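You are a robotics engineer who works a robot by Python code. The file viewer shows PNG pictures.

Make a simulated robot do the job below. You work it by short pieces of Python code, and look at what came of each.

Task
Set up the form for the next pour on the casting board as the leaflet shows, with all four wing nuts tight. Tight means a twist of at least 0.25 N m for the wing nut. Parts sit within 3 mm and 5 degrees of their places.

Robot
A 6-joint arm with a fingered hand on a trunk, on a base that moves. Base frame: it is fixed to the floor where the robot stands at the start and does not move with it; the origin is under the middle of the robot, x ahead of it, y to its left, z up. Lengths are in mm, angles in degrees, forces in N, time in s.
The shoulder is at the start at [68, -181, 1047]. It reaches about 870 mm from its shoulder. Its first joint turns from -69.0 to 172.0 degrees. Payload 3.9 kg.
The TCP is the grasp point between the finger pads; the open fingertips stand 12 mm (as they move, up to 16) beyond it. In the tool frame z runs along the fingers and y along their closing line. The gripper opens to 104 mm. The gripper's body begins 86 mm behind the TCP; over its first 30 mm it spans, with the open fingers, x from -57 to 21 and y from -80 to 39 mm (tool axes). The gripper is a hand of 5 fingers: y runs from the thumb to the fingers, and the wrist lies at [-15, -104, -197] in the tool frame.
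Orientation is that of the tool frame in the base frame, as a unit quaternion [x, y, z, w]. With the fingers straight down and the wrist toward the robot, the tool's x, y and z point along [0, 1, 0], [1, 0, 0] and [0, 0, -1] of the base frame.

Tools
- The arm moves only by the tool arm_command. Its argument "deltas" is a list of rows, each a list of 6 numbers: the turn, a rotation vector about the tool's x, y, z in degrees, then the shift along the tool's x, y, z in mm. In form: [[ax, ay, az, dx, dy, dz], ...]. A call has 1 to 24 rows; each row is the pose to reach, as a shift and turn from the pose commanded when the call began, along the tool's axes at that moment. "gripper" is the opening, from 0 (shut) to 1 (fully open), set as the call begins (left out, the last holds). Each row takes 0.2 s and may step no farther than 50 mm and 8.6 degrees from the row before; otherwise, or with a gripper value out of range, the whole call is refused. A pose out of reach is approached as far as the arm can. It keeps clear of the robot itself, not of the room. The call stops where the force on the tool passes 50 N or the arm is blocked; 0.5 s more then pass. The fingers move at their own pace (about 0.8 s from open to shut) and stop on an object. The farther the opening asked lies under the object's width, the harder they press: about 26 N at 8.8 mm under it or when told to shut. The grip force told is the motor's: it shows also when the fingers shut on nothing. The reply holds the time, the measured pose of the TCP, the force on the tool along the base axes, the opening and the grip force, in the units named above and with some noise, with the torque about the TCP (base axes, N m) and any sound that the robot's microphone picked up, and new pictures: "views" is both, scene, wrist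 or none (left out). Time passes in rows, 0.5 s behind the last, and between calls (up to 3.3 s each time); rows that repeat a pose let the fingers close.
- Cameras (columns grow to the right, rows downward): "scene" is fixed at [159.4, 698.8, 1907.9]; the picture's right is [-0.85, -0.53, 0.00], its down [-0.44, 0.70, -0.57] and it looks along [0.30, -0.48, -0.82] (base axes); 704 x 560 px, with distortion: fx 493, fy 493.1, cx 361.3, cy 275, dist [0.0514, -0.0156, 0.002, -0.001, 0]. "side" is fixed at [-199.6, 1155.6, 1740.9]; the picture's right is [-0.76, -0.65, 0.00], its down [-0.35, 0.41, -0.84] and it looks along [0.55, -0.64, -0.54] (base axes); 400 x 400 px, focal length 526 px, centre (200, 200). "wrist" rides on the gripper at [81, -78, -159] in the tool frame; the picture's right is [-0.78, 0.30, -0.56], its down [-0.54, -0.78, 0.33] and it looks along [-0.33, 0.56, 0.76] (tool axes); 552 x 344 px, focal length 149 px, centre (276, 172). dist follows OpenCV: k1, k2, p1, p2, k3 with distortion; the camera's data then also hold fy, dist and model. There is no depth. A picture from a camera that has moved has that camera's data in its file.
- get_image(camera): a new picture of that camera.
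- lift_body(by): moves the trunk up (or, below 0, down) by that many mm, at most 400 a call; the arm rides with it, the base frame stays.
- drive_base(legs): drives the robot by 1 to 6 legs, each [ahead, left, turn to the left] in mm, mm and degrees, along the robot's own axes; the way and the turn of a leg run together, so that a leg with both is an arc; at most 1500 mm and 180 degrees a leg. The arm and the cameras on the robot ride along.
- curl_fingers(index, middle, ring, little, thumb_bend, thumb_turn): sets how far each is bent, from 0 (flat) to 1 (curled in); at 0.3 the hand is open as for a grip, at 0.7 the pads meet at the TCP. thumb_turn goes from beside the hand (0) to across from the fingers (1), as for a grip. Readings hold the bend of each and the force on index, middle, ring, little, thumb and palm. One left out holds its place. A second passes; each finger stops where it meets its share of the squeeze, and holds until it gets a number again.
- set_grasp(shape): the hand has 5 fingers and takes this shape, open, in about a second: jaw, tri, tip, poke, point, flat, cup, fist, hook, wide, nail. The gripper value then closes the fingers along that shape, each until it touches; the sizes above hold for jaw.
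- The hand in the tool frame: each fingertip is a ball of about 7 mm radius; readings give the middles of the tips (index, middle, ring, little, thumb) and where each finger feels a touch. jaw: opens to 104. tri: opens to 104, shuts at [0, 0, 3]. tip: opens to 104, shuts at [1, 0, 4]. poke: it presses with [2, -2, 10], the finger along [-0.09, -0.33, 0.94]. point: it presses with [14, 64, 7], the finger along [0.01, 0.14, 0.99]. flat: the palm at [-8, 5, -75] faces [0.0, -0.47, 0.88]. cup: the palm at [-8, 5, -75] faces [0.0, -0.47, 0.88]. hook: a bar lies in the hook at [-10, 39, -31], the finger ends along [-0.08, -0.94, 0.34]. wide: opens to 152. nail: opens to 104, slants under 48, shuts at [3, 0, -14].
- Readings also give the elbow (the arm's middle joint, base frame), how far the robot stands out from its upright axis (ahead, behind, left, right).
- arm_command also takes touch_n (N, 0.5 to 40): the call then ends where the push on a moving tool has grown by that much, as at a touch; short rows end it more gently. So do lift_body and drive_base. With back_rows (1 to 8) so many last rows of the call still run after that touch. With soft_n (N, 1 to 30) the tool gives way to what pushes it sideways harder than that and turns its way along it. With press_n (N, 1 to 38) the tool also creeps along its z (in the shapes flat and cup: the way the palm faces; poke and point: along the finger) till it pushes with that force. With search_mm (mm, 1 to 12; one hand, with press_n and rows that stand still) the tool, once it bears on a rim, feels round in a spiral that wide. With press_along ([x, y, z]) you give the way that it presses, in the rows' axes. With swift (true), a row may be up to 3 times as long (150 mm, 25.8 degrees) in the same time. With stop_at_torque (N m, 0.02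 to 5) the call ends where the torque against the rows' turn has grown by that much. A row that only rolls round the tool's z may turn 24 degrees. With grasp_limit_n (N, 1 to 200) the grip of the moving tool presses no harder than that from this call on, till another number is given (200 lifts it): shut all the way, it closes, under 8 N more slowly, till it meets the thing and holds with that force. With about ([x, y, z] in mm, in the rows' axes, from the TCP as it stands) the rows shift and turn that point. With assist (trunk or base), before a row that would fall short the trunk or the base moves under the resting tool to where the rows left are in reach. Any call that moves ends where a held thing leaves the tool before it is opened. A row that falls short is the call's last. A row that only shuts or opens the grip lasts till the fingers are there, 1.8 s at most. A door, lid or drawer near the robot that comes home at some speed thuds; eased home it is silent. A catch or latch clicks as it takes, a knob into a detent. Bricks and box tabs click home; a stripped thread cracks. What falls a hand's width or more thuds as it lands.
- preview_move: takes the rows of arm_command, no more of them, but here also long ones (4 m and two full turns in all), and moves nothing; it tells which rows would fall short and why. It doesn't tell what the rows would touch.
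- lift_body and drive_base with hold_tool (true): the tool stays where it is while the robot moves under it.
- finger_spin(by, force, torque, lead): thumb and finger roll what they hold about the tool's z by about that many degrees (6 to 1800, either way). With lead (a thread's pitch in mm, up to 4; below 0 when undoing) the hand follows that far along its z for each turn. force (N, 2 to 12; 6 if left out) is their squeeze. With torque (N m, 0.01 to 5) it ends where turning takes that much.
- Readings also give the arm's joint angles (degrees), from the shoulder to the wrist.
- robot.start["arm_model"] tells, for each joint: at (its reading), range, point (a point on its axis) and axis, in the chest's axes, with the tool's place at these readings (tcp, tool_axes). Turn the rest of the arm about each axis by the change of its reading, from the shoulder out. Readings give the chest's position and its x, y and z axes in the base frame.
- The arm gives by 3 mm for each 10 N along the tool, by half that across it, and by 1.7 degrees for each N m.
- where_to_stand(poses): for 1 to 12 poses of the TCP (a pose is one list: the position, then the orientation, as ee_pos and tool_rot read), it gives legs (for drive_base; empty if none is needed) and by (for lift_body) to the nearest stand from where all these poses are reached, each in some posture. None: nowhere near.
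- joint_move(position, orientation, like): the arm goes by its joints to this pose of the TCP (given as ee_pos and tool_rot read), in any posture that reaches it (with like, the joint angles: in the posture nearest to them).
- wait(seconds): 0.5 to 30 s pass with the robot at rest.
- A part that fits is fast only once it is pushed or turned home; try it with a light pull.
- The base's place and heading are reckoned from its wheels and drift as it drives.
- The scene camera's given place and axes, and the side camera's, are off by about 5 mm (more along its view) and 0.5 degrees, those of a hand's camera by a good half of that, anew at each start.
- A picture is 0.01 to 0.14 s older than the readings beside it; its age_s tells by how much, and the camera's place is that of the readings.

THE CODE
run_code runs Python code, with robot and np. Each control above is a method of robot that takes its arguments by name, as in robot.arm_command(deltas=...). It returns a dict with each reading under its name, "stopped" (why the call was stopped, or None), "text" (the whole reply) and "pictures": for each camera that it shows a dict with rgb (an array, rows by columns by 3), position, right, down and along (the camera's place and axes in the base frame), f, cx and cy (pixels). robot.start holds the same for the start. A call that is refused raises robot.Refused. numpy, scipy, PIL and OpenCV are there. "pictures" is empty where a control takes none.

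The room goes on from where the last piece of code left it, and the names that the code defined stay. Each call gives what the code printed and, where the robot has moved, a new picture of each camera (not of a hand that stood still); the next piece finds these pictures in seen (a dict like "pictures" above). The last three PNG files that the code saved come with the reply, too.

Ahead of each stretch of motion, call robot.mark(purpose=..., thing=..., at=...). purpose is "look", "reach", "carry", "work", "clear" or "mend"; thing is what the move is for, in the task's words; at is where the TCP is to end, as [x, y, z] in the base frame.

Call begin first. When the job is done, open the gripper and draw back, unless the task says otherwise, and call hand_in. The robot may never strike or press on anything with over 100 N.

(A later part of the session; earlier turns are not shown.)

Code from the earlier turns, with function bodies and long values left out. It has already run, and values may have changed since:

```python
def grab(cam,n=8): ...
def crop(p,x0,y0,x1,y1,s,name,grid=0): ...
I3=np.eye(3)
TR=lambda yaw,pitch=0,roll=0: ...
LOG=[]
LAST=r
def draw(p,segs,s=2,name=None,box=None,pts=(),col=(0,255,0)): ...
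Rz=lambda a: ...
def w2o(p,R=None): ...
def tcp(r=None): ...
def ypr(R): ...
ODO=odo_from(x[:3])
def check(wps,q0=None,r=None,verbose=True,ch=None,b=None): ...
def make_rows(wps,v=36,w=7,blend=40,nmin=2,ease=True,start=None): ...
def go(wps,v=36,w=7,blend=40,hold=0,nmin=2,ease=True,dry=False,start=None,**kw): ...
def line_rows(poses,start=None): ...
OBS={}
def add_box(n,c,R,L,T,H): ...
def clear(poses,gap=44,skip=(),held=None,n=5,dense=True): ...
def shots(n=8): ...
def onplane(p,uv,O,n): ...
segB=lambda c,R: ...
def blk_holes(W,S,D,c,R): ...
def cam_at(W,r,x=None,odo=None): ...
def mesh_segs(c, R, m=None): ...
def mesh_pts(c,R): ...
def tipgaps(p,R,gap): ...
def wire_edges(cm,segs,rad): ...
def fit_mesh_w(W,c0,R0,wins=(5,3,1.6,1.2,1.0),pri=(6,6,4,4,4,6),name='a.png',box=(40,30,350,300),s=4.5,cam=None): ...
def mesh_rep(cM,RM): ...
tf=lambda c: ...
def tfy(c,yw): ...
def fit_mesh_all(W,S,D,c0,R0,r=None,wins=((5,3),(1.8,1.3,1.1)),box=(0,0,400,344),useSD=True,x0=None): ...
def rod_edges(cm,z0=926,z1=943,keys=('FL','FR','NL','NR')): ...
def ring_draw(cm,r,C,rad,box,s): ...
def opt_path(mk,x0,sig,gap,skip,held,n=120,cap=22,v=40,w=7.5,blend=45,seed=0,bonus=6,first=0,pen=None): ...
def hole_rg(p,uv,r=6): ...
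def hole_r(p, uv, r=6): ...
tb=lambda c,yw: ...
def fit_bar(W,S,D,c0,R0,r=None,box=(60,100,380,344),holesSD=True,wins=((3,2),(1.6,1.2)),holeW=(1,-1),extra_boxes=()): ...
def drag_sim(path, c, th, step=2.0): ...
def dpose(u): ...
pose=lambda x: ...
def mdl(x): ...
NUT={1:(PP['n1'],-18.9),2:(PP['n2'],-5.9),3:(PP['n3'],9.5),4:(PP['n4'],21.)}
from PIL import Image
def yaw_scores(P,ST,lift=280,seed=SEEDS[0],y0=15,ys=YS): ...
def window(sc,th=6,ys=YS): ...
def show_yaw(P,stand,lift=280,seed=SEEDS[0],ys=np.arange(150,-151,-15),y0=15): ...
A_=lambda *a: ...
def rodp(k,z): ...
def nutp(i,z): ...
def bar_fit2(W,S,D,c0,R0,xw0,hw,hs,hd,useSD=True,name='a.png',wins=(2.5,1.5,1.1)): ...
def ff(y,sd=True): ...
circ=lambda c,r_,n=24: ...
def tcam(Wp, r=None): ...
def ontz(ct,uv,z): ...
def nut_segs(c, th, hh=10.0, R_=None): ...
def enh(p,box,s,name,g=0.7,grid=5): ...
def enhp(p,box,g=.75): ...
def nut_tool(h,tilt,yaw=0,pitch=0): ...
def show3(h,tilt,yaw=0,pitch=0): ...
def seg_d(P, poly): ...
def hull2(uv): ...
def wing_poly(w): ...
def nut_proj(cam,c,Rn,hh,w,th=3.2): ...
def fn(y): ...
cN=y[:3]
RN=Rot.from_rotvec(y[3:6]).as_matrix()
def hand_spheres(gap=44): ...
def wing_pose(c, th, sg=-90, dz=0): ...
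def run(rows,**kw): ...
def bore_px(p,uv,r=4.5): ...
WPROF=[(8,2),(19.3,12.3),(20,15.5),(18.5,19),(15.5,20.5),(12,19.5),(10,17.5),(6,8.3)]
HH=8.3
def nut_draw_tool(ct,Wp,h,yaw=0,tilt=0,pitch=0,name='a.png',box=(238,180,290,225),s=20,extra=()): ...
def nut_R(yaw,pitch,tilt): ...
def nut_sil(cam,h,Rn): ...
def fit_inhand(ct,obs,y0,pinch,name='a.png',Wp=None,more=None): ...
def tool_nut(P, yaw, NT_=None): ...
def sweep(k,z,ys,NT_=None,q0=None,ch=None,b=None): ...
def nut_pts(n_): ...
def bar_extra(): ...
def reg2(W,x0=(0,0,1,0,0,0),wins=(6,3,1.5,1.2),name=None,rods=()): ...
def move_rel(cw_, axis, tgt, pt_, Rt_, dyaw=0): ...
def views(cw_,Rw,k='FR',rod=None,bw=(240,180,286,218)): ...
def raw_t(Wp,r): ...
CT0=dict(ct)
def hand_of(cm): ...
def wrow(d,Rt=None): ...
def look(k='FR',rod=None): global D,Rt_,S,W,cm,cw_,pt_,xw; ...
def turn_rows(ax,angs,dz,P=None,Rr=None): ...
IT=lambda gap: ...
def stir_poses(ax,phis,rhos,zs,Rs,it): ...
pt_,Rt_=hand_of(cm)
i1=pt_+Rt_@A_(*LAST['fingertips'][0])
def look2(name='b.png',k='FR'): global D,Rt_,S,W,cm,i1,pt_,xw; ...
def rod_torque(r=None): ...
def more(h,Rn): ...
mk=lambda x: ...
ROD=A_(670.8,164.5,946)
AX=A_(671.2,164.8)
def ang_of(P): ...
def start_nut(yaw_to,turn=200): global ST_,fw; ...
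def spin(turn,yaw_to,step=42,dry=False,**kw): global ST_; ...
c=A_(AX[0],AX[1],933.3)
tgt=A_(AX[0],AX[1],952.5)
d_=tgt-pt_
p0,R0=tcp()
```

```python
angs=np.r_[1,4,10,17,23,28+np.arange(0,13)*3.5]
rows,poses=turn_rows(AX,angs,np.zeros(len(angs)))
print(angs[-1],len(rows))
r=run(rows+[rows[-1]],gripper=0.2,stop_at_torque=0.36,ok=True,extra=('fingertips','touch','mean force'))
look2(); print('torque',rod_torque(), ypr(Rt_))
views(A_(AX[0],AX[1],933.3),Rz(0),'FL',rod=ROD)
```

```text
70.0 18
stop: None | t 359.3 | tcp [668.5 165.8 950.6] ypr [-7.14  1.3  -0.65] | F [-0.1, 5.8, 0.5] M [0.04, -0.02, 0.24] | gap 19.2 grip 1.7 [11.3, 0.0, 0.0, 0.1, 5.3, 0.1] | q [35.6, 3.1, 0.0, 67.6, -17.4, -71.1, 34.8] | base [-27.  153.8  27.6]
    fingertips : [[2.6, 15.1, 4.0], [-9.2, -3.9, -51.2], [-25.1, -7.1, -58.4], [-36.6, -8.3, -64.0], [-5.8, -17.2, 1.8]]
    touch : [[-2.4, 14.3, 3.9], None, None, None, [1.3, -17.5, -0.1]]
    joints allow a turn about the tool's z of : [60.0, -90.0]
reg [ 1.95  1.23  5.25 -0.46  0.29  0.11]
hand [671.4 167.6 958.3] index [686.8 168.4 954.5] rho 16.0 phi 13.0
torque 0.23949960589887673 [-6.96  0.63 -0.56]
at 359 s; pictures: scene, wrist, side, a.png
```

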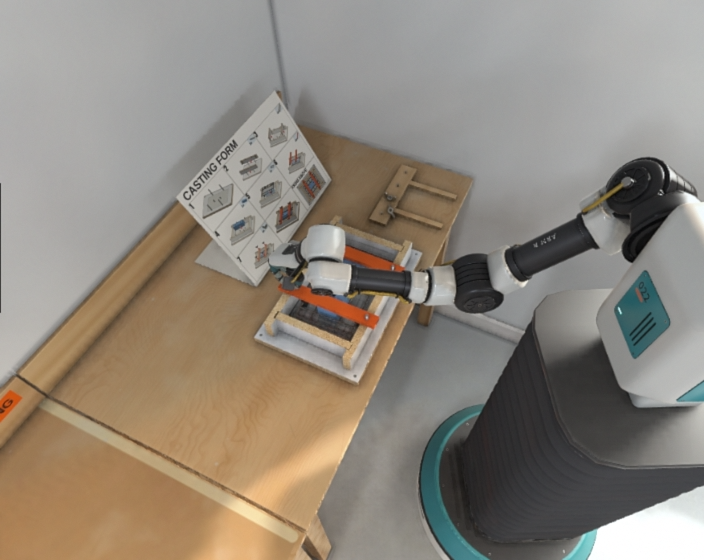

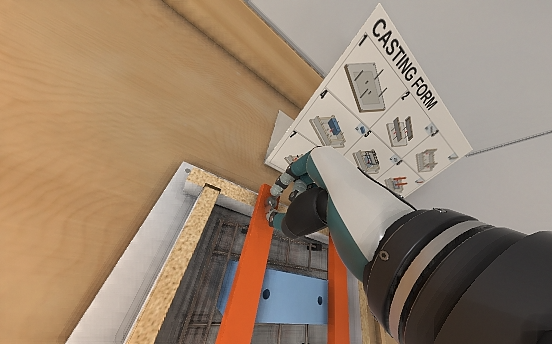

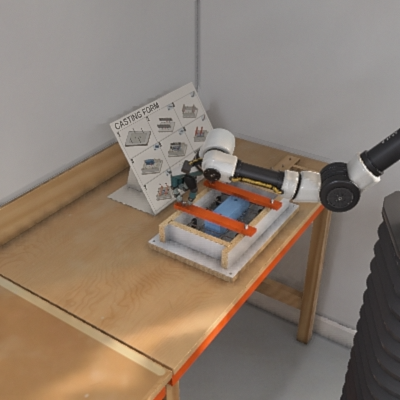

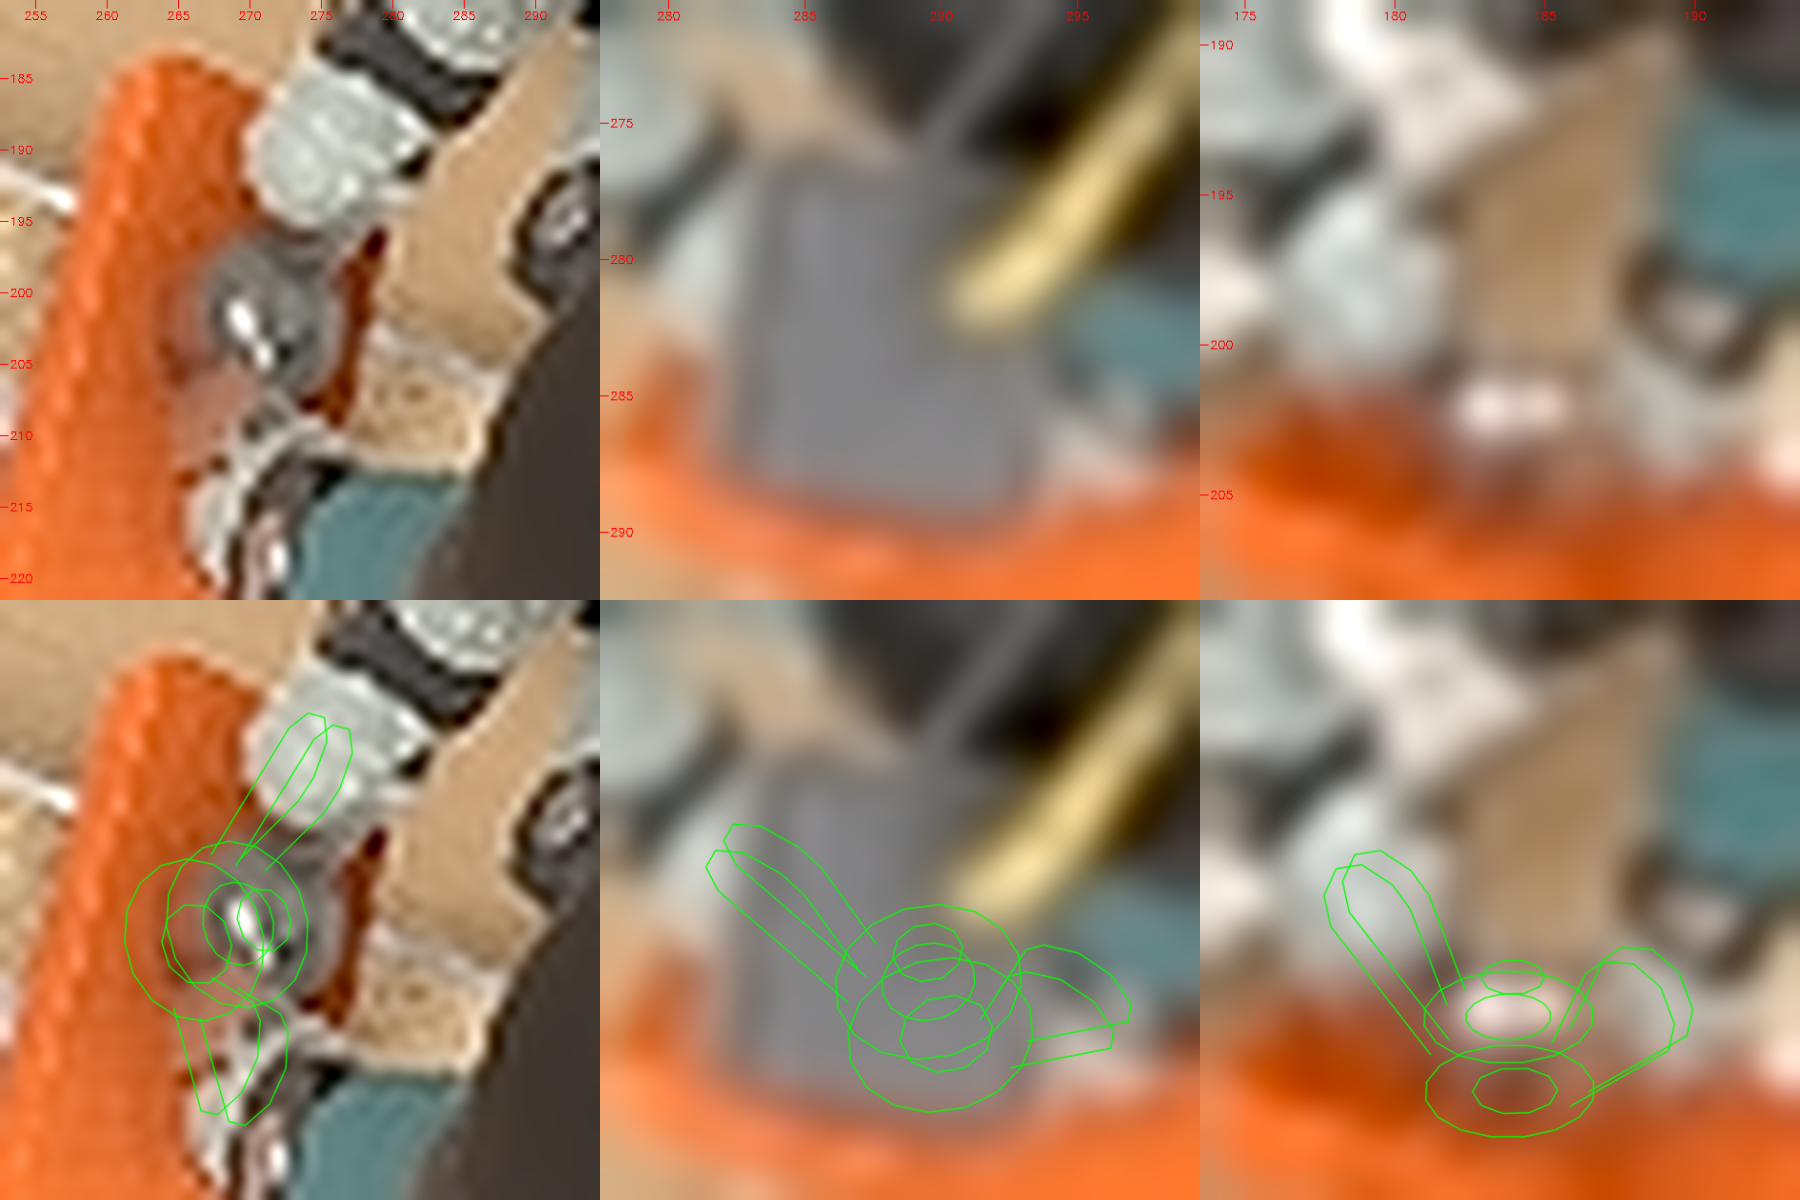

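```python
rows=[[0,0,a_,0,0,0] for a_ in np.arange(1,12)*2.6]
r=run(rows+[rows[-1]]*3,stop_at_torque=0.14,ok=True,extra=('fingertips','touch','mean force'))
W,S,D=shots(16); xw,cm=reg2(W,A_(2.5,1,1.5,0,0,0),wins=(3,2,1.5,1.2)); pt_,Rt_=hand_of(cm); print(pt_,ypr(Rt_)); print('torque',rod_torque())
views(A_(AX[0],AX[1],933.3),Rz(-30),'FL',rod=ROD)
```

```text
stop: None | t 364.7 | tcp [669.2 165.8 952.2] ypr [-35.55   1.2    0.22] | F [4.0, 5.5, -0.7] M [0.07, -0.01, 0.39] | gap 19.4 grip 0.8 [15.0, 0.1, 0.1, 0.1, 7.9, 0.0] | q [42.5, -0.8, 0.0, 53.5, -33.4, -78.5, 65.6] | base [-27.  153.8  27.6]
    mean force : [3.43, 6.25, -0.08]
    fingertips : [[2.6, 15.1, 4.0], [-7.4, -4.7, -47.5], [-25.1, -6.9, -55.2], [-35.5, -8.2, -62.2], [-8.4, -18.1, 3.0]]
    touch : [[-2.4, 14.8, 3.8], None, None, None, [-2.8, -19.8, -0.5]]
    joints allow a turn about the tool's z of : [30.0, -120.0]
reg [ 2.95 -0.78  1.69  0.38  0.    0.1 ]
[674.42 166.55 954.72] [-35.38   1.56   0.18]
torque 0.4013245032786125
at 365 s; pictures: scene, wrist, side, a.png
```

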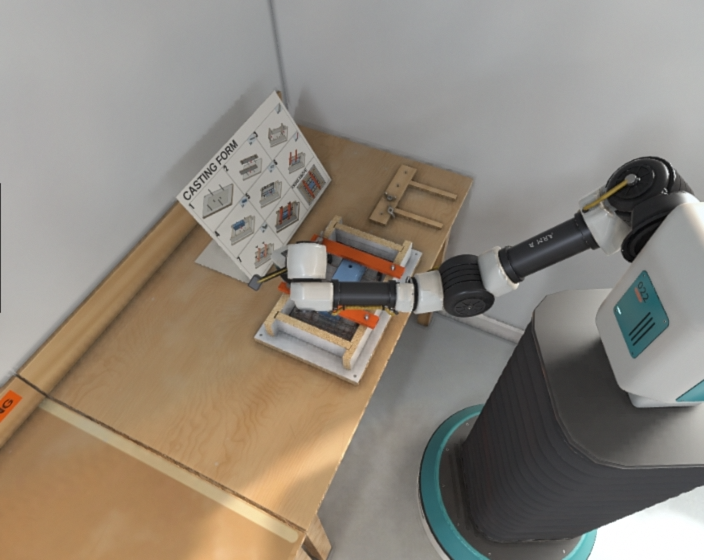

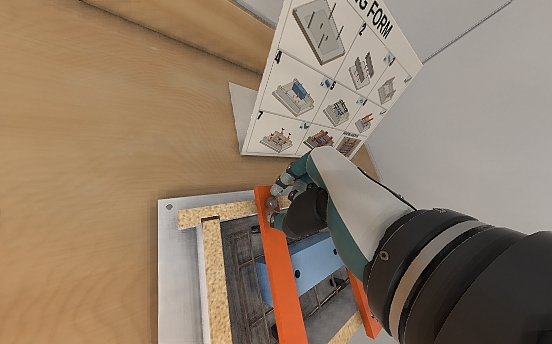

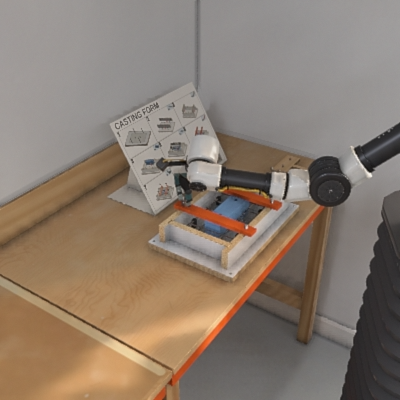

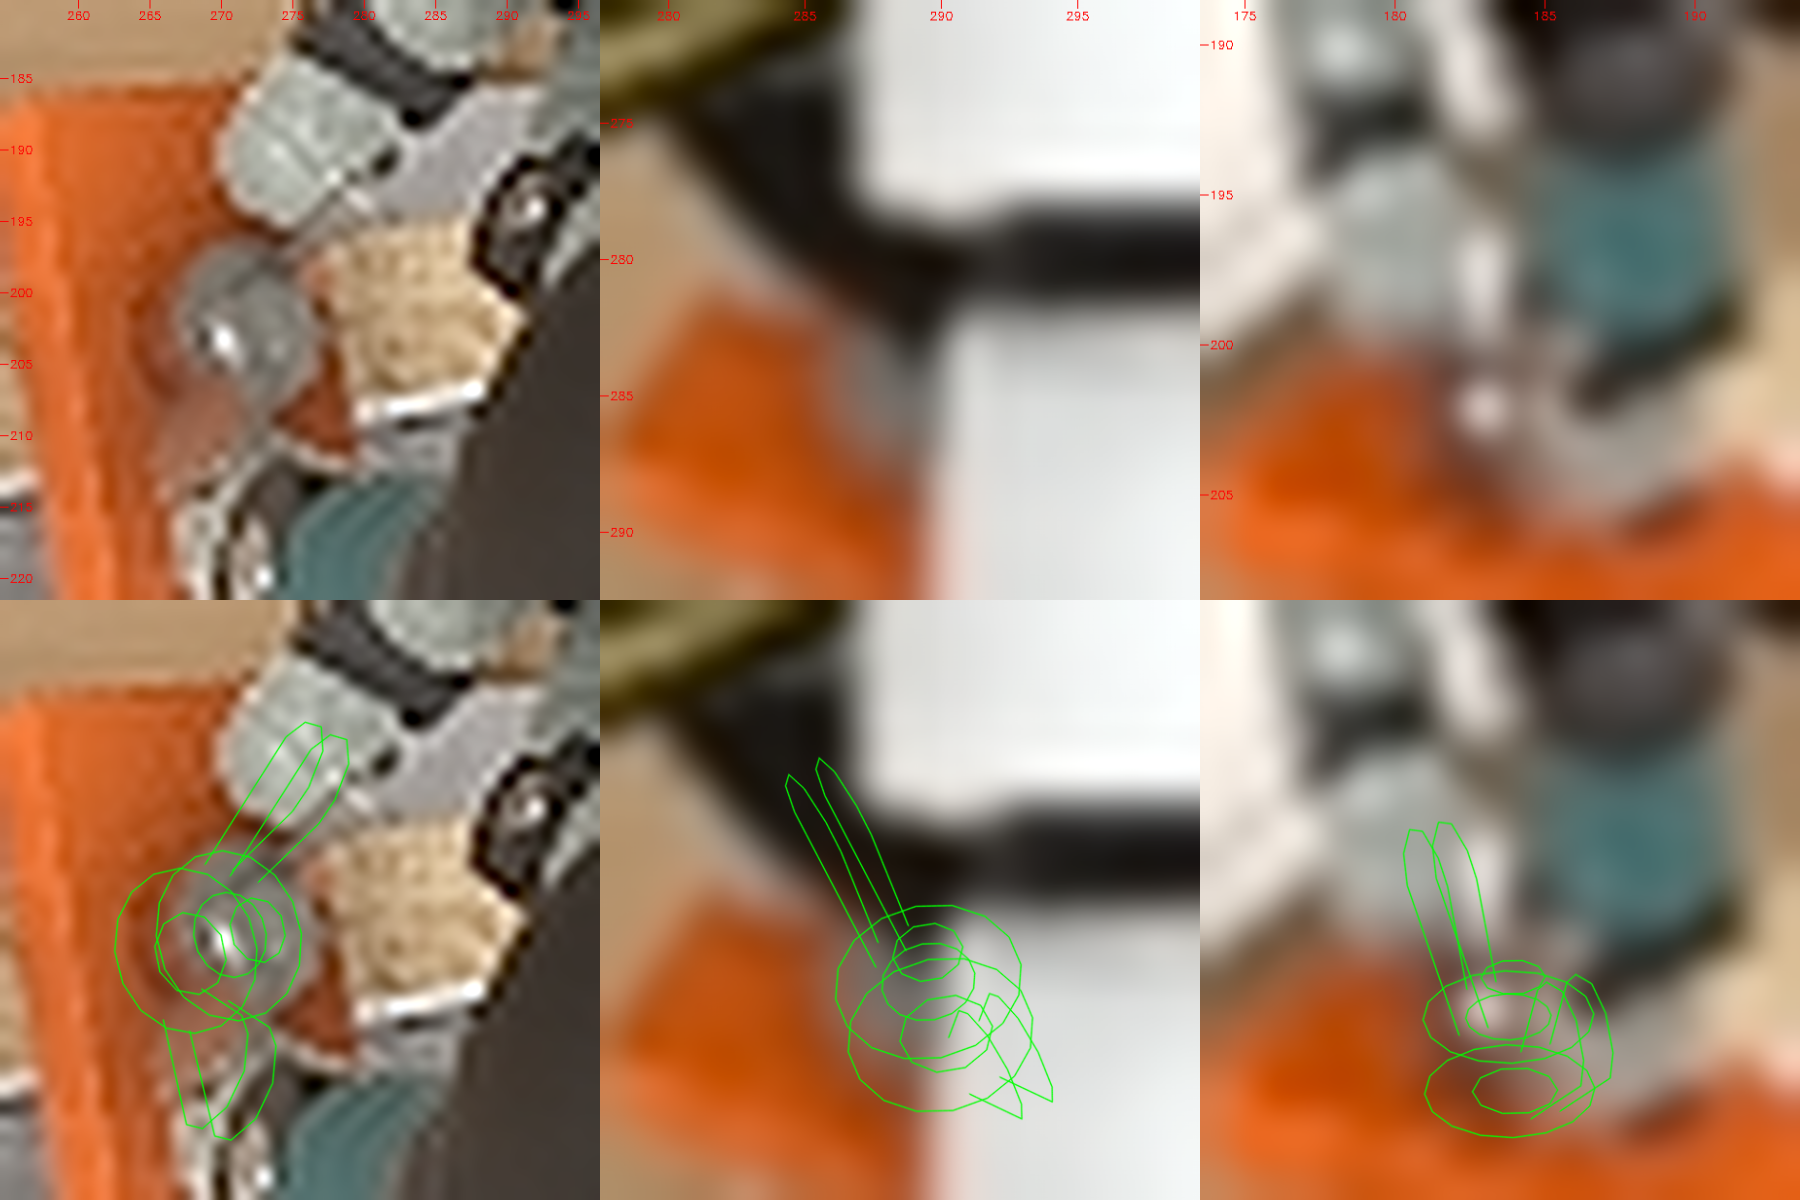

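```python
add_box('nutFL',rodp('FL',945),I3,42,42,22)
print({k:(np.round(v[0]).tolist(),np.round(v[2]).tolist()) for k,v in OBS.items()})
print(nutp(1,862),nutp(2,862),nutp(3,862))
print(ODO)
```

```text
{'board': ([572.0, 90.0, 859.0], [135.0, 200.0, 9.0]), 'table': ([726.0, 70.0, 832.0], [324.0, 520.0, 18.0]), 'back': ([1058.0, 70.0, 906.0], [10, 520, 56]), 'roomR': ([500.0, -537.0, 1000.0], [1500.0, 50.0, 1000.0]), 'roomB': ([1114.0, 0.0, 1000.0], [50.0, 1500.0, 1000.0]), 'leaflet': ([860.0, -51.0, 983.0], [150.0, 211.0, 2.0]), 'wN': ([472.0, 91.0, 895.0], [180.0, 9.0, 27.0]), 'rodFL': ([672.0, 165.0, 907.0], [4.0, 4.0, 39.0]), 'rodFR': ([672.0, 15.0, 907.0], [4.0, 4.0, 39.0]), 'rodNL': ([473.0, 165.0, 907.0], [4.0, 4.0, 39.0]), 'rodNR': ([473.0, 15.0, 907.0], [4.0, 4.0, 39.0]), 'eR': ([570.0, -59.0, 895.0], [94.0, 9.0, 27.0]), 'eL': ([573.0, 239.0, 895.0], [94.0, 9.0, 27.0]), 'blue': ([572.0, 90.0, 895.0], [85.0, 25.0, 26.0]), 'bar1': ([572.0, 165.0, 928.0], [125.0, 15.0, 5.0]), 'mesh': ([572.0, 90.0, 883.0], [120.0, 74.0, 15.0]), 'stand': ([880.0, -51.0, 852.0], [95.0, 210.0, 2.0]), 'wF': ([672.0, 90.0, 896.0], [180.0, 9.0, 27.0]), 'pin0': ([572.0, 135.0, 878.0], [4.0, 4.0, 10.0]), 'pin1': ([572.0, 45.0, 878.0], [4.0, 4.0, 10.0]), 'post': ([920.0, -51.0, 960.0], [50, 110, 110]), 'bar2': ([572.0, 15.0, 928.0], [125.0, 15.0, 5.0]), 'plank': ([590.0, -285.0, 856.0], [24.0, 120.0, 6.0]), 'n2': ([593.0, -255.0, 872.0], [20.0, 8.0, 10.0]), 'n1': ([568.0, -214.0, 866.0], [21.0, 12.0, 16.0]), 'nutFR': ([672.0, 15.0, 944.0], [21.0, 21.0, 11.0]), 'nutFL': ([672.0, 165.0, 934.0], [21.0, 21.0, 11.0])}
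[ 592.26 -195.47  862.  ] [ 592.61 -255.27  862.  ] [ 593.08 -315.28  862.  ]
{'R': array([[ 0.99,  0.12,  0.  ],
       [-0.12,  0.99,  0.  ],
       [ 0.  ,  0.  ,  1.  ]]), 't': array([0.82, 2.12, 0.  ])}
at 365 s; pictures: none, as the robot has not moved
```

```python
add_box('nutFL',rodp('FL',955),I3,42,42,22)
p0,R0=tcp()
th2=NUT[2][1] if np.isscalar(NUT[2][1]) else NUT[2][1]; print(NUT[2])
Ph,Rh=wing_pose(nutp(2,862)+[-4,-1.3,0],-5.9); Ph=Ph+[0,0,26]; print(Ph,ypr(Rh))
u1=(p0,Rz(20)@R0); u2=(p0+[0,0,36],Rz(20)@R0)
def mk(x): return [u2,(A_(x[0],x[1],x[2]),TR(x[3])),(A_(x[4],x[5],x[6]),TR(x[7])),(Ph,Rh)]
def mk2(x): return [u1]+mk(x)
wps=opt_path(mk2,[650,60,1010,-25,600,-170,985,-75],[15,20,8,8,10,15,8,6],23,('rodFL','nutFL','bar1','wF','n2'),None,n=90,cap=20,blend=30,first=6)
```

```text
(array([ 592.61, -255.27,  867.79]), -5.9)
[ 574.76 -255.44  905.2 ] [-95.9   0.    0. ]
[ 677.3    73.78 1015.47  -34.74  594.78 -171.54  968.43  -72.48] (np.float64(13.5), (np.float64(13.228464152890758), 'n1'), 17)
at 365 s; pictures: none, as the robot has not moved
```

```python
pre=[(p0,Rz(7)@R0),(p0,Rz(14)@R0),(p0+[0,0,2],Rz(20)@R0),(p0+[0,0,14],Rz(21)@R0)]
rows2,poses2=make_rows(wps[1:],40,7.5,30,2,True,pre[-1])
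poses=pre+poses2; rows=line_rows(poses); print(len(rows))
for p,R in poses: print(p.round(0),ypr(R).round(0))
check([tcp()]+poses); clear(poses[5:],23,(),n=5)
print(robot.preview_move(deltas=rows)['text'].split('\n')[0])
```

```text
19
[669. 166. 952.] [-29.   1.   0.]
[669. 166. 952.] [-22.   1.   0.]
[669. 166. 954.] [-16.   1.   0.]
[669. 166. 966.] [-15.   1.   0.]
[670. 162. 986.] [-16.   1.   0.]
[672. 130. 999.] [-23.   1.   0.]
[ 675.   97. 1009.] [-30.   0.   0.]
[ 672.   61. 1012.] [-37.   0.   0.]
[ 661.   26. 1006.] [-42.   0.   0.]
[ 650.   -9. 1000.] [-47.   0.   0.]
[638. -43. 993.] [-53.   0.   0.]
[626. -78. 986.] [-58.   0.   0.]
[ 615. -112.  980.] [-63.   0.   0.]
[ 603. -147.  973.] [-69.   0.   0.]
[ 593. -180.  961.] [-75.   0.   0.]
[ 587. -206.  943.] [-82.   0.   0.]
[ 581. -231.  924.] [-89.   0.   0.]
[ 577. -248.  911.] [-94.   0.   0.]
[ 575. -255.  905.] [-96.   0.   0.]
  check: joint margin 14, self 54 mm, room 93 mm, |q6| 73 end q [ 18.  40.  63.   2. -97. 105.]
  clear: [('n2', 13, [0, -19, 3]), ('n1', 13, [0, -19, 3]), ('plank', 31, [0, 18, 4]), ('nutFL', 33, [0, -19, 3]), ('nutFR', 35, [0, 18, 4])]
every row is in reach
at 365 s; pictures: scene, wrist, side
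```

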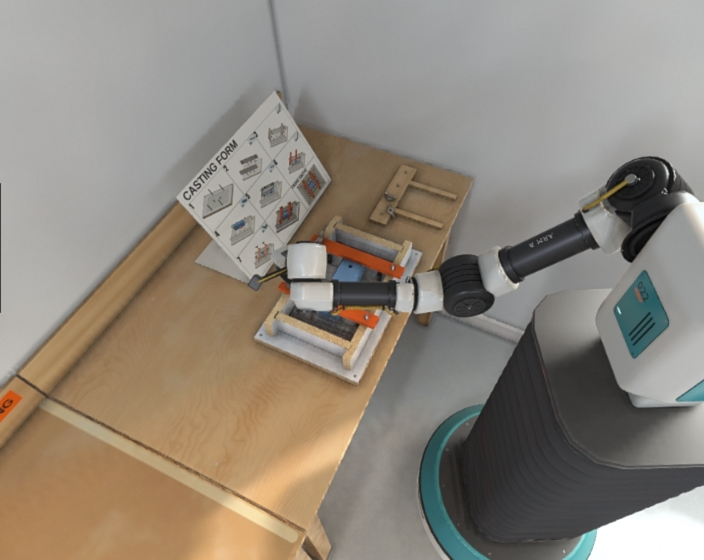

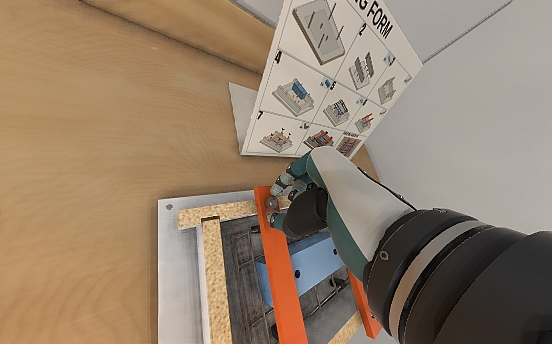

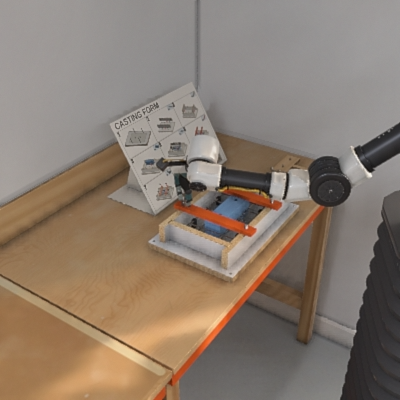

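```python
pre=[(p0,Rz(7)@R0),(p0,Rz(14)@R0),(p0+[0,0,2],Rz(20)@R0),(p0+[0,0,14],Rz(21)@R0),(p0+[0,0,28],Rz(21)@R0)]
robot.mark(purpose='clear',thing='wing nut on the far-left rod',at=w2o(pre[-1][0]).tolist())
run(line_rows(pre))
robot.mark(purpose='reach',thing='wing nut on the holder',at=w2o(Ph-[0,0,26]).tolist())
go([(A_(672,120,1003),TR(-25))]+wps[2:],v=40,w=7.5,blend=30,gripper=0.22)
W,S,D=shots(16)
crop(enhp(W,(225,160,305,235)),225,160,305,235,12,'a.png',5)
```

```text
stop: stopped in row 5: the held thing left the tool; the commanded pose is now the measured one | t 366.4 | tcp [669.3 163.5 976. ] ypr [-15.5    0.88   0.15] | F [-0.5, 0.5, 0.7] M [0.04, 0.0, -0.01] | gap 20.3 grip 0.0 [0.0, 0.0, 0.1, 0.0, 0.0, 0.0] | q [38.4, 2.0, 0.0, 67.2, -22.2, -77.2, 41.9] | base [-27.  153.8  27.6]
    joints allow a turn about the tool's z of : [50.0, -100.0]
    stopped in row 5 : the held thing left the tool; the commanded pose is now the measured one
Traceback (most recent call last):
  File "code248", line 3, in <module>
    run(line_rows(pre))
    ~~~^^^^^^^^^^^^^^^^
  File "code203", line 3, in run
    if r['stopped'] and not ok: raise RuntimeError('stopped')
                                ^^^^^^^^^^^^^^^^^^^^^^^^^^^^^
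RuntimeError: stopped
at 366 s; pictures: scene, wrist, side
```

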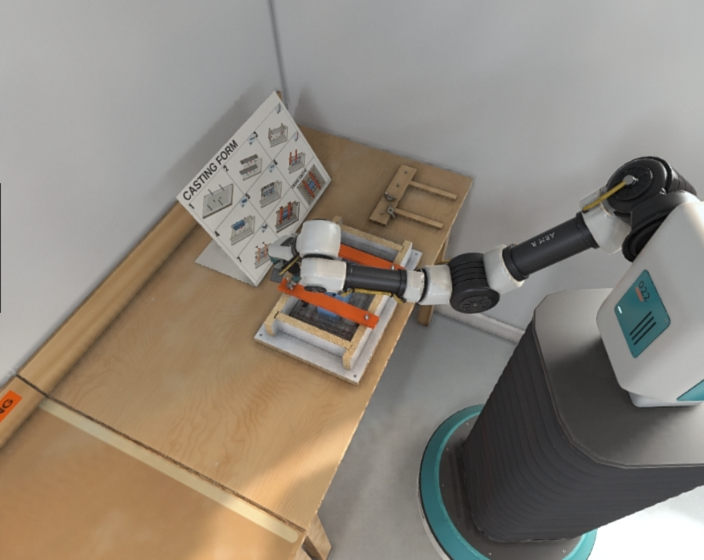

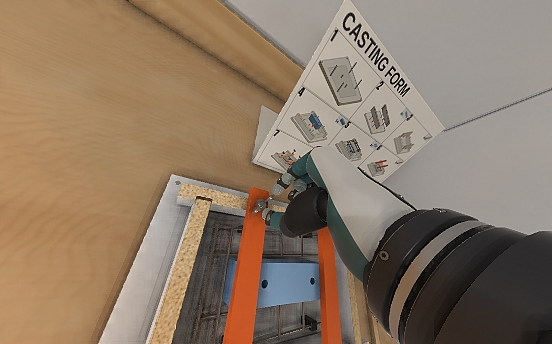

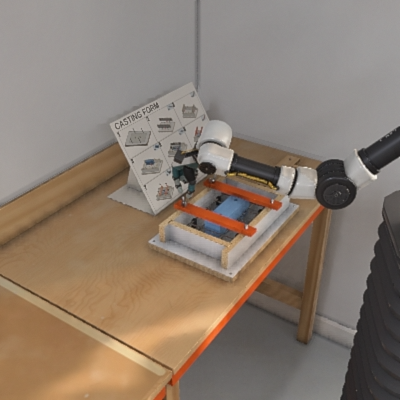

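```python
robot.mark(purpose='reach',thing='wing nut on the holder',at=w2o(Ph-[0,0,26]).tolist())
w_=[(A_(671,140,1000),TR(-22))]+wps[2:]
rows,poses=make_rows(w_,40,7.5,30); clear([tcp()]+poses,23,(),n=5)
go(w_,v=40,w=7.5,blend=30,gripper=0.22)
W,S,D=shots(16)
crop(enhp(W,(225,160,305,235)),225,160,305,235,12,'a.png',5)
```

```text
clear: [('nutFL', 9, [0, 18, 4]), ('n2', 13, [0, -19, 3]), ('n1', 13, [0, -19, 3]), ('rodFL', 21, [0, 18, 4]), ('bar1', 31, [0, 18, 4])]
  check: joint margin 14, self 58 mm, room 93 mm, |q6| 76 end q [ 19.  40.  62.   2. -97. 105.]
stop: None | t 369.7 | tcp [ 572.6 -254.8  904.2] ypr [-95.84   0.     0.11] | F [0.2, -0.4, 0.7] M [0.03, -0.07, -0.02] | gap 22.5 grip 0.0 [0.0, 0.1, 0.0, 0.1, 0.0, 0.0] | q [17.3, 39.8, 0.0, 64.9, 2.2, -98.4, 105.7] | base [-27.  153.8  27.6]
    joints allow a turn about the tool's z of : [30.0, -100.0]
at 370 s; pictures: scene, wrist, side, a.png
```

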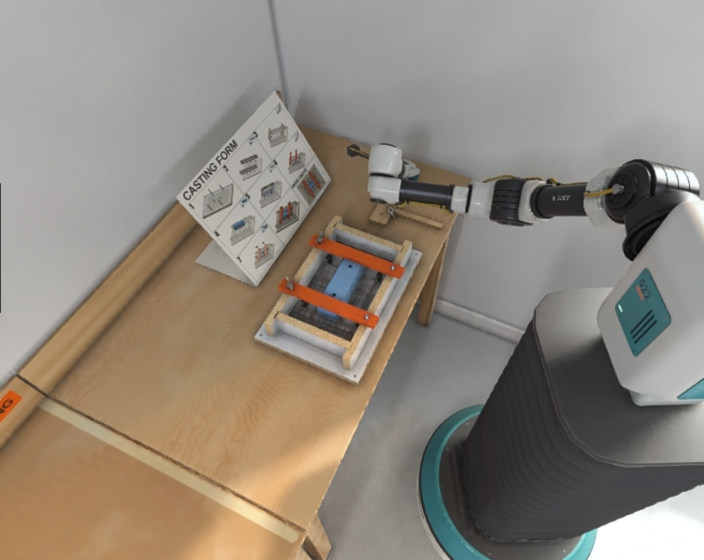

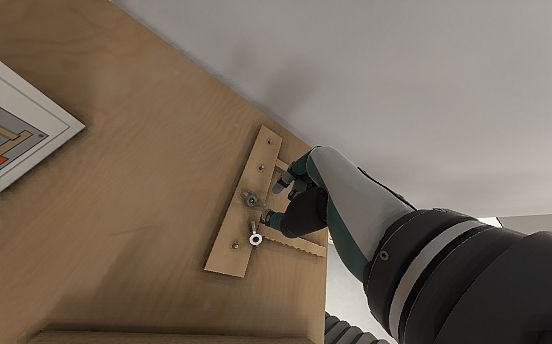

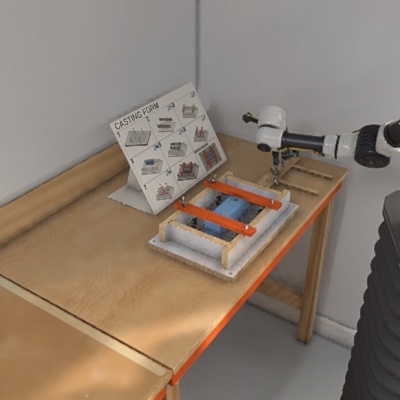

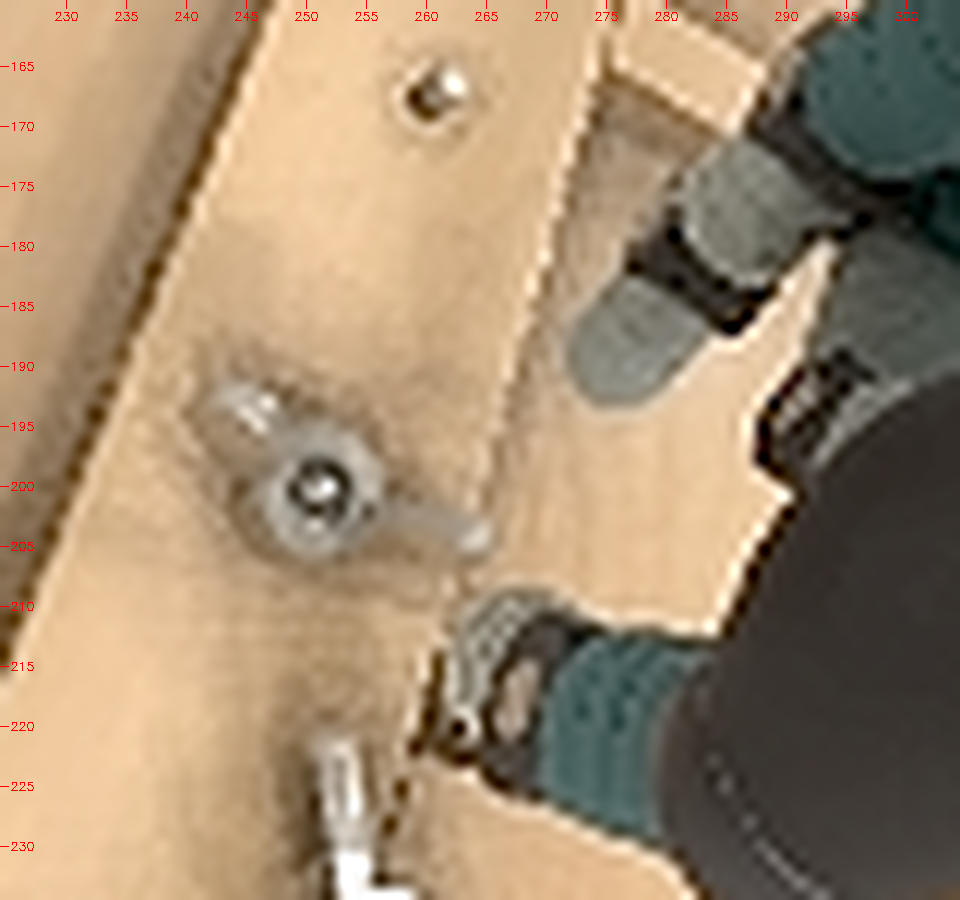

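```python
Wn2,rn2=W,LAST
uv=bore_px(W,(251.2,200.3),r=4.); print(uv)
for z in (33.5,34.5,35.5,36.5): print(z,ontz(CT0,uv,z).round(2))
c=ontz(CT0,uv,35.3)
nut_draw_tool(CT0,W,c,0,0,0,name='a.png',box=(236,184,272,214),s=26)
print([ (np.round(tcp(r)[0],1).tolist(),r['t']) for r in LOG[-45:]])
```

```text
[251.22 200.39]
33.5 [16.21 -4.02 33.5 ]
34.5 [15.87 -3.64 34.5 ]
35.5 [15.54 -3.25 35.5 ]
36.5 [15.2  -2.87 36.5 ]
(ct, Wp, h, yaw=0, tilt=0, pitch=0, name='a.png', box=(238, 180, 290, 225), s=20, extra=())
[([592.7, -195.7, 877.2], 252.7), ([591.8, -197.5, 874.1], 253.8), ([589.1, -194.7, 874.4], 254.6), ([590.7, -192.5, 874.7], 255.7), ([587.8, -194.3, 904.7], 257.5), ([587.8, -194.2, 904.4], 258.0), ([563.2, -184.5, 902.0], 259.1), ([563.2, -186.0, 887.6], 261.7), ([563.0, -194.2, 927.4], 262.6), ([581.4, -381.1, 905.9], 266.6), ([577.2, -381.7, 877.6], 267.6), ([575.6, -382.4, 879.6], 268.7), ([574.4, -382.9, 879.0], 269.7), ([575.6, -381.6, 893.6], 271.1), ([687.7, 6.3, 970.0], 275.3), ([681.1, 7.1, 966.9], 276.1), ([682.6, 7.6, 961.5], 278.0), ([667.3, -0.0, 959.8], 280.8), ([654.1, 9.5, 958.2], 283.2), ([652.7, 10.9, 961.2], 284.1), ([652.6, 9.8, 957.7], 285.4), ([631.0, 43.5, 955.0], 289.5), ([642.6, 47.2, 953.7], 291.3), ([655.2, 15.0, 955.4], 297.9), ([652.5, 14.6, 950.3], 303.1), ([624.1, 5.7, 953.0], 307.1), ([670.3, 14.1, 950.9], 309.6), ([670.1, 14.0, 950.3], 315.2), ([670.7, 12.6, 951.0], 318.6), ([666.8, 12.1, 974.3], 319.9), ([576.6, -317.7, 902.5], 322.6), ([573.7, -318.0, 880.8], 323.7), ([572.5, -317.4, 880.7], 326.3), ([574.3, -316.8, 898.2], 328.0), ([667.4, 149.0, 972.4], 332.0), ([663.4, 147.8, 966.5], 332.8), ([665.7, 148.6, 958.4], 334.8), ([638.2, 175.9, 958.4], 340.0), ([629.4, 142.7, 955.5], 345.8), ([665.2, 148.5, 951.0], 353.0), ([669.1, 163.5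, 951.9], 354.7), ([668.5, 165.8, 950.6], 359.3), ([669.2, 165.8, 952.2], 364.7), ([669.3, 163.5, 976.0], 366.4), ([572.6, -254.8, 904.2], 369.7)]
at 370 s; pictures: a.png
```

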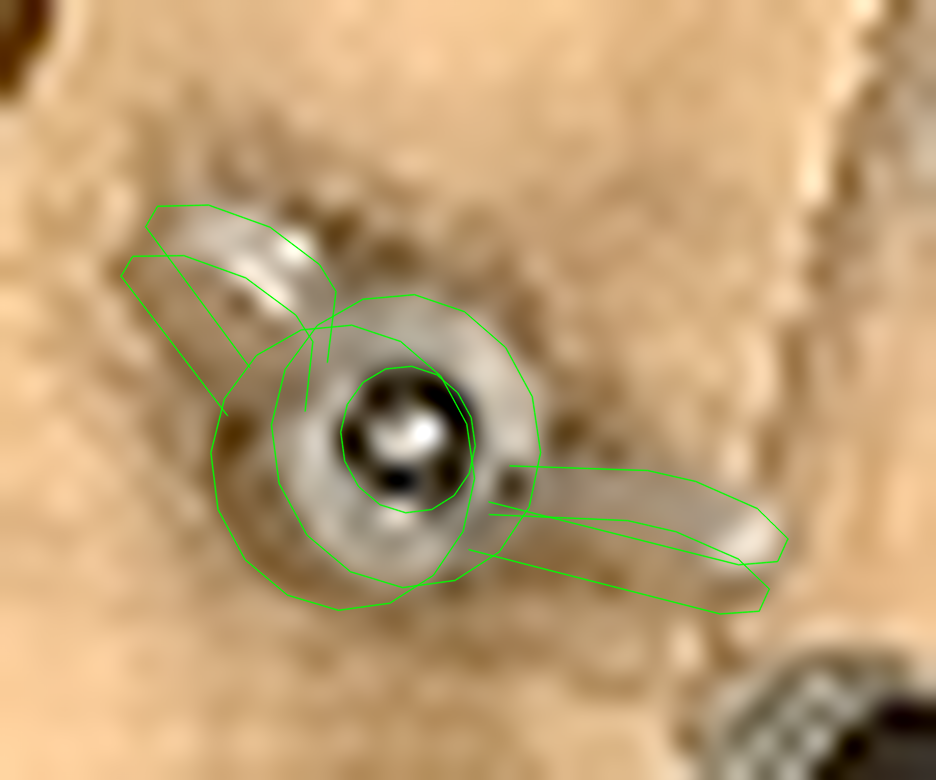

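```python
print(cN,RN)
# true hand pose from nut 2's known place
Rn2=tcp()[1]; ptn=nutp(2,870.3)-Rn2@c; print('true hand',ptn)
def nut_cloud(c_,R_):
    P=[]
    for s_ in(1,-1):
        pr=np.array(WPROF+[WPROF[0]],float)
        for i in range(len(pr)-1):
            for u in np.linspace(0,1,5):
                r_,z=pr[i]+(pr[i+1]-pr[i])*u
                for y_ in(-1.6,1.6): P.append([s_*r_,y_,z])
    for z in (0,4,8.3): P+=[[8*np.cos(a_),8*np.sin(a_),z] for a_ in np.linspace(0,2*np.pi,24,endpoint=False)]
    return np.array(c_)+np.array(P)@np.array(R_).T
NC=nut_cloud(cN,RN)
d_t=A_(1.0,-1.55,25.4)
for gap in (22.5,14.5):
    C,rad=hand_spheres(gap); P=ptn+Rn2@d_t+C@Rn2.T
    dd=np.linalg.norm(P[:,None]-NC[None],axis=2)-rad[:,None]; print(gap,dd.min().round(1),C[dd.min(1).argmin()])
cmn=dict(CT0); cmn.update(position=ptn+Rn2@CT0['position'],right=Rn2@CT0['right'],down=Rn2@CT0['down'],along=Rn2@CT0['along'],rgb=W['rgb'],f32=W['f32'])
b=(228,188,276,260); e=enhp(cmn,b)
im=np.hstack([crop(e,*b,14,None,5),draw(e,nut_segs(cN,0,HH,RN)+nut_segs(nutp(2,862),-5.9,HH)+circ(nutp(1,868),2.5,10),14,None,box=b)])
Image.fromarray(im).save('a.png')
```

```text
[ 569.17 -208.75  876.13] [[ 0.69 -0.71 -0.13]
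 [-0.64 -0.52 -0.57]
 [ 0.34  0.47 -0.81]]
true hand [ 576.74 -257.07  905.59]
22.5 0.4 [  0.   -18.75   3.  ]
14.5 3.5 [  0.   -14.75   3.  ]
at 370 s; pictures: a.png
```

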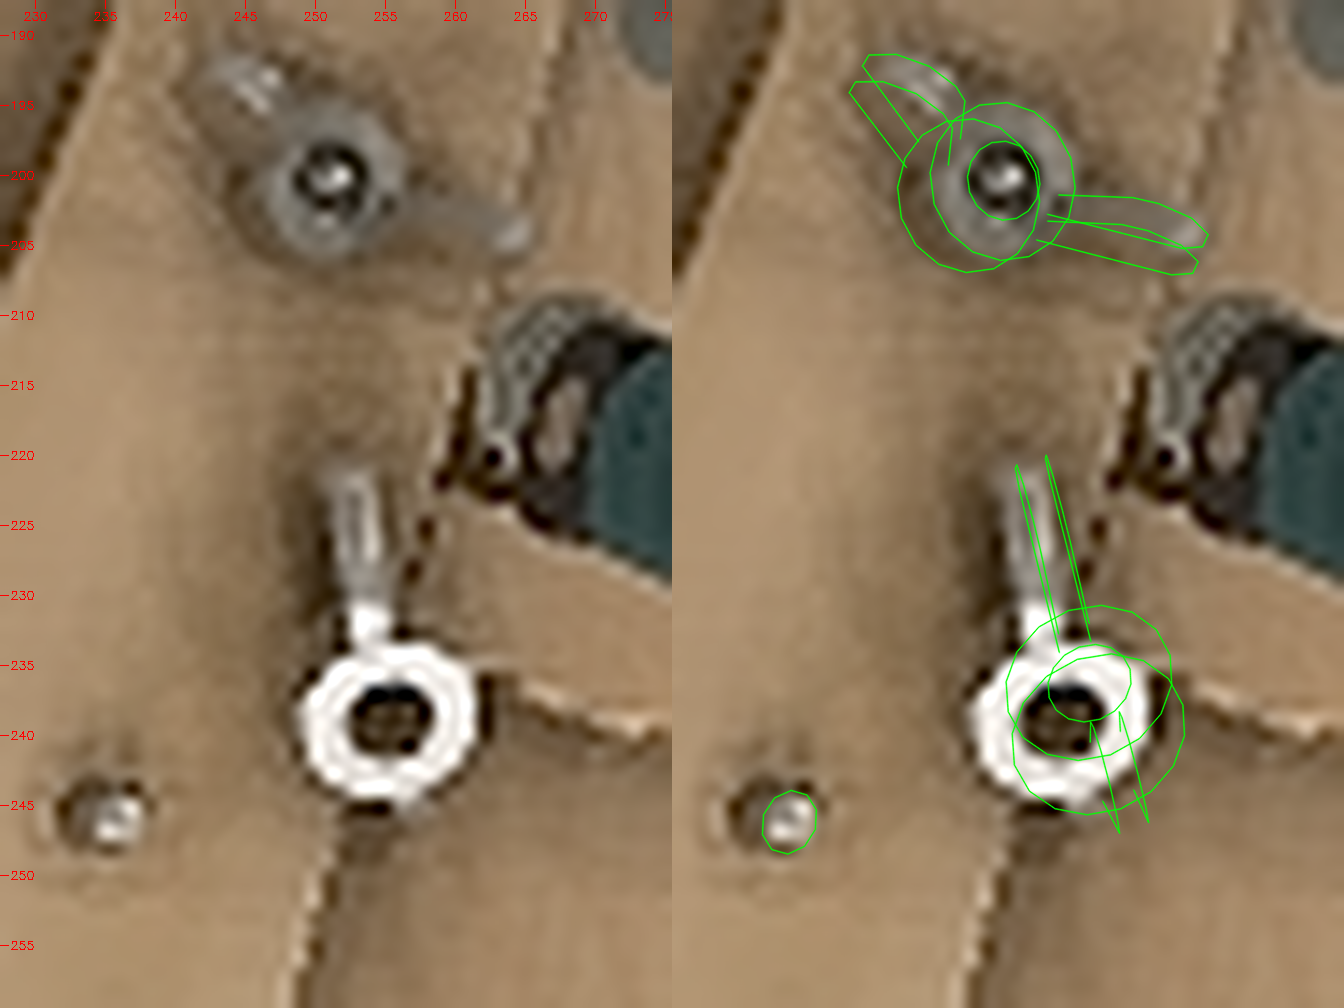

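```python
rows=[np.r_[0,0,0,d_t*[min(1,u*2),min(1,u*2),u]].round(2).tolist() for u in (.3,.65,.9,1)]
run(rows,gripper=0.125,extra=('fingertips','touch'))
W=grab('wrist',16); uv=bore_px(W,(260.7,196.5),r=4.3); print(uv,ontz(CT0,uv,9.6).round(2))
nut_draw_tool(CT0,W,ontz(CT0,uv,9.6),0,0,0,name='a.png',box=(240,180,290,255),s=14)
```

```text
stop: None | t 371.0 | tcp [ 574.4 -253.8  879.5] ypr [-95.84   0.     0.  ] | F [-0.1, 0.1, 0.2] M [0.01, 0.0, 0.0] | gap 12.5 grip 0.1 [0.0, 0.1, 0.0, 0.0, 0.1, 0.1] | q [18.7, 37.5, 0.0, 59.5, -0.3, -94.0, 105.9] | base [-27.  153.8  27.6]
    fingertips : [[1.1, 11.9, 4.9], [-9.2, -3.9, -47.8], [-25.6, -7.8, -54.9], [-37.1, -7.8, -62.3], [-0.1, -14.1, 2.8]]
    joints allow a turn about the tool's z of : [30.0, -100.0]
[261.32 196.15] [13.98 -1.53  9.6 ]
at 371 s; pictures: scene, wrist, side, a.png
```

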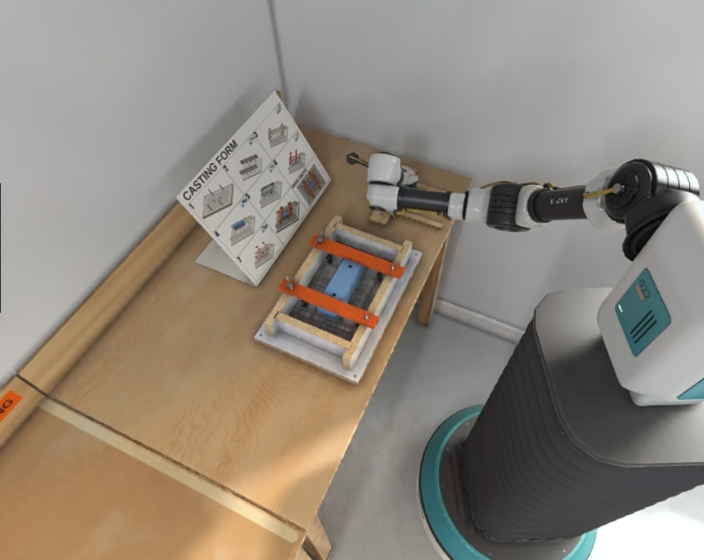

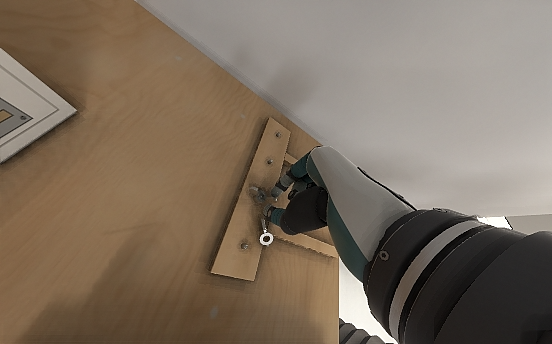

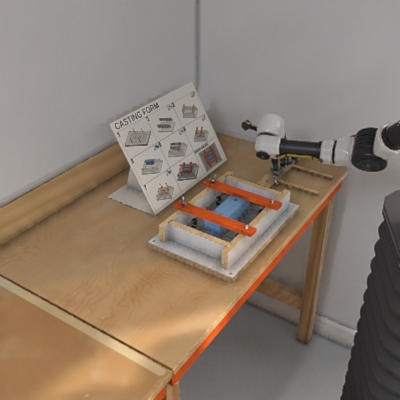

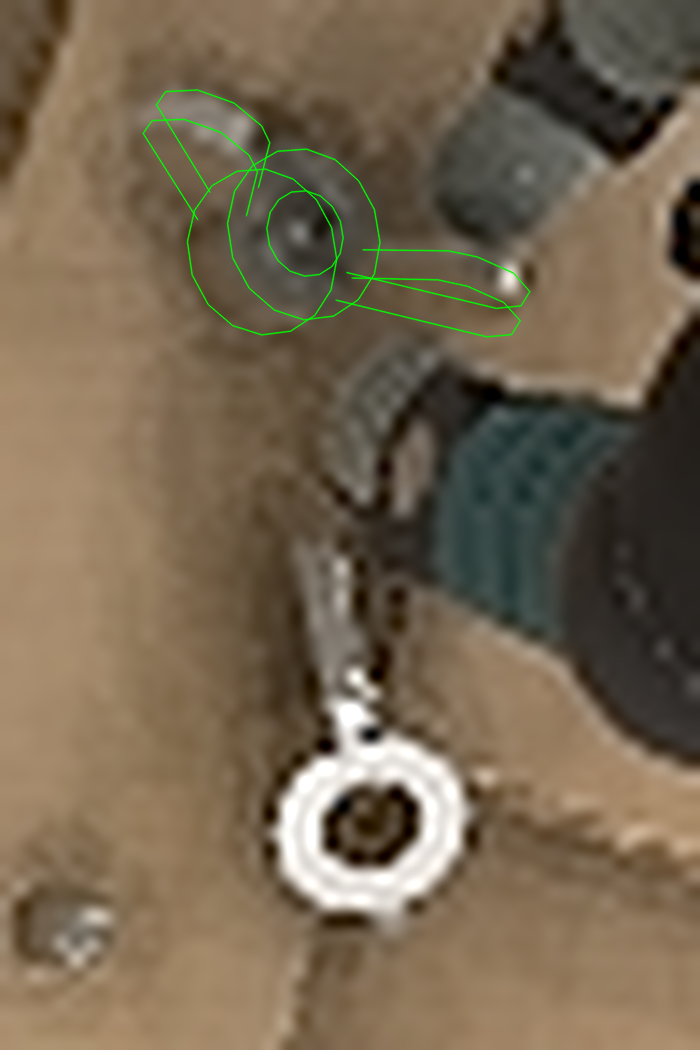

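```python
Wn2b,rn2b=W,LAST
r=run([[0,0,0,-.4,.2,0]]*5,gripper=0,grasp_limit_n=7,extra=('fingertips','touch'))
W=grab('wrist',16)
nut_draw_tool(CT0,W,A_(14.5,-2.2,9.6),0,0,0,name='a.png',box=(243,182,287,217),s=22)
```

```text
stop: None | t 372.9 | tcp [ 574.1 -254.2  879. ] ypr [-95.84   0.     0.  ] | F [0.3, -0.2, 0.8] M [-0.02, 0.0, -0.01] | gap 1.0 grip 7.0 [6.1, 0.1, 0.0, 0.0, 5.8, 0.0] | q [18.7, 37.5, 0.0, 59.4, -0.3, -93.9, 105.9] | base [-27.  153.8  27.6]
    mean force : [0.07, -0.02, 0.64]
    fingertips : [[1.1, 6.6, 4.1], [-7.3, -3.3, -55.6], [-25.5, -7.8, -62.8], [-35.8, -7.7, -68.9], [0.1, -7.0, 2.8]]
    touch : [[1.2, 2.1, 4.5], None, None, None, [0.4, -2.0, 3.6]]
    joints allow a turn about the tool's z of : [30.0, -100.0]
at 373 s; pictures: scene, wrist, side, a.png
```

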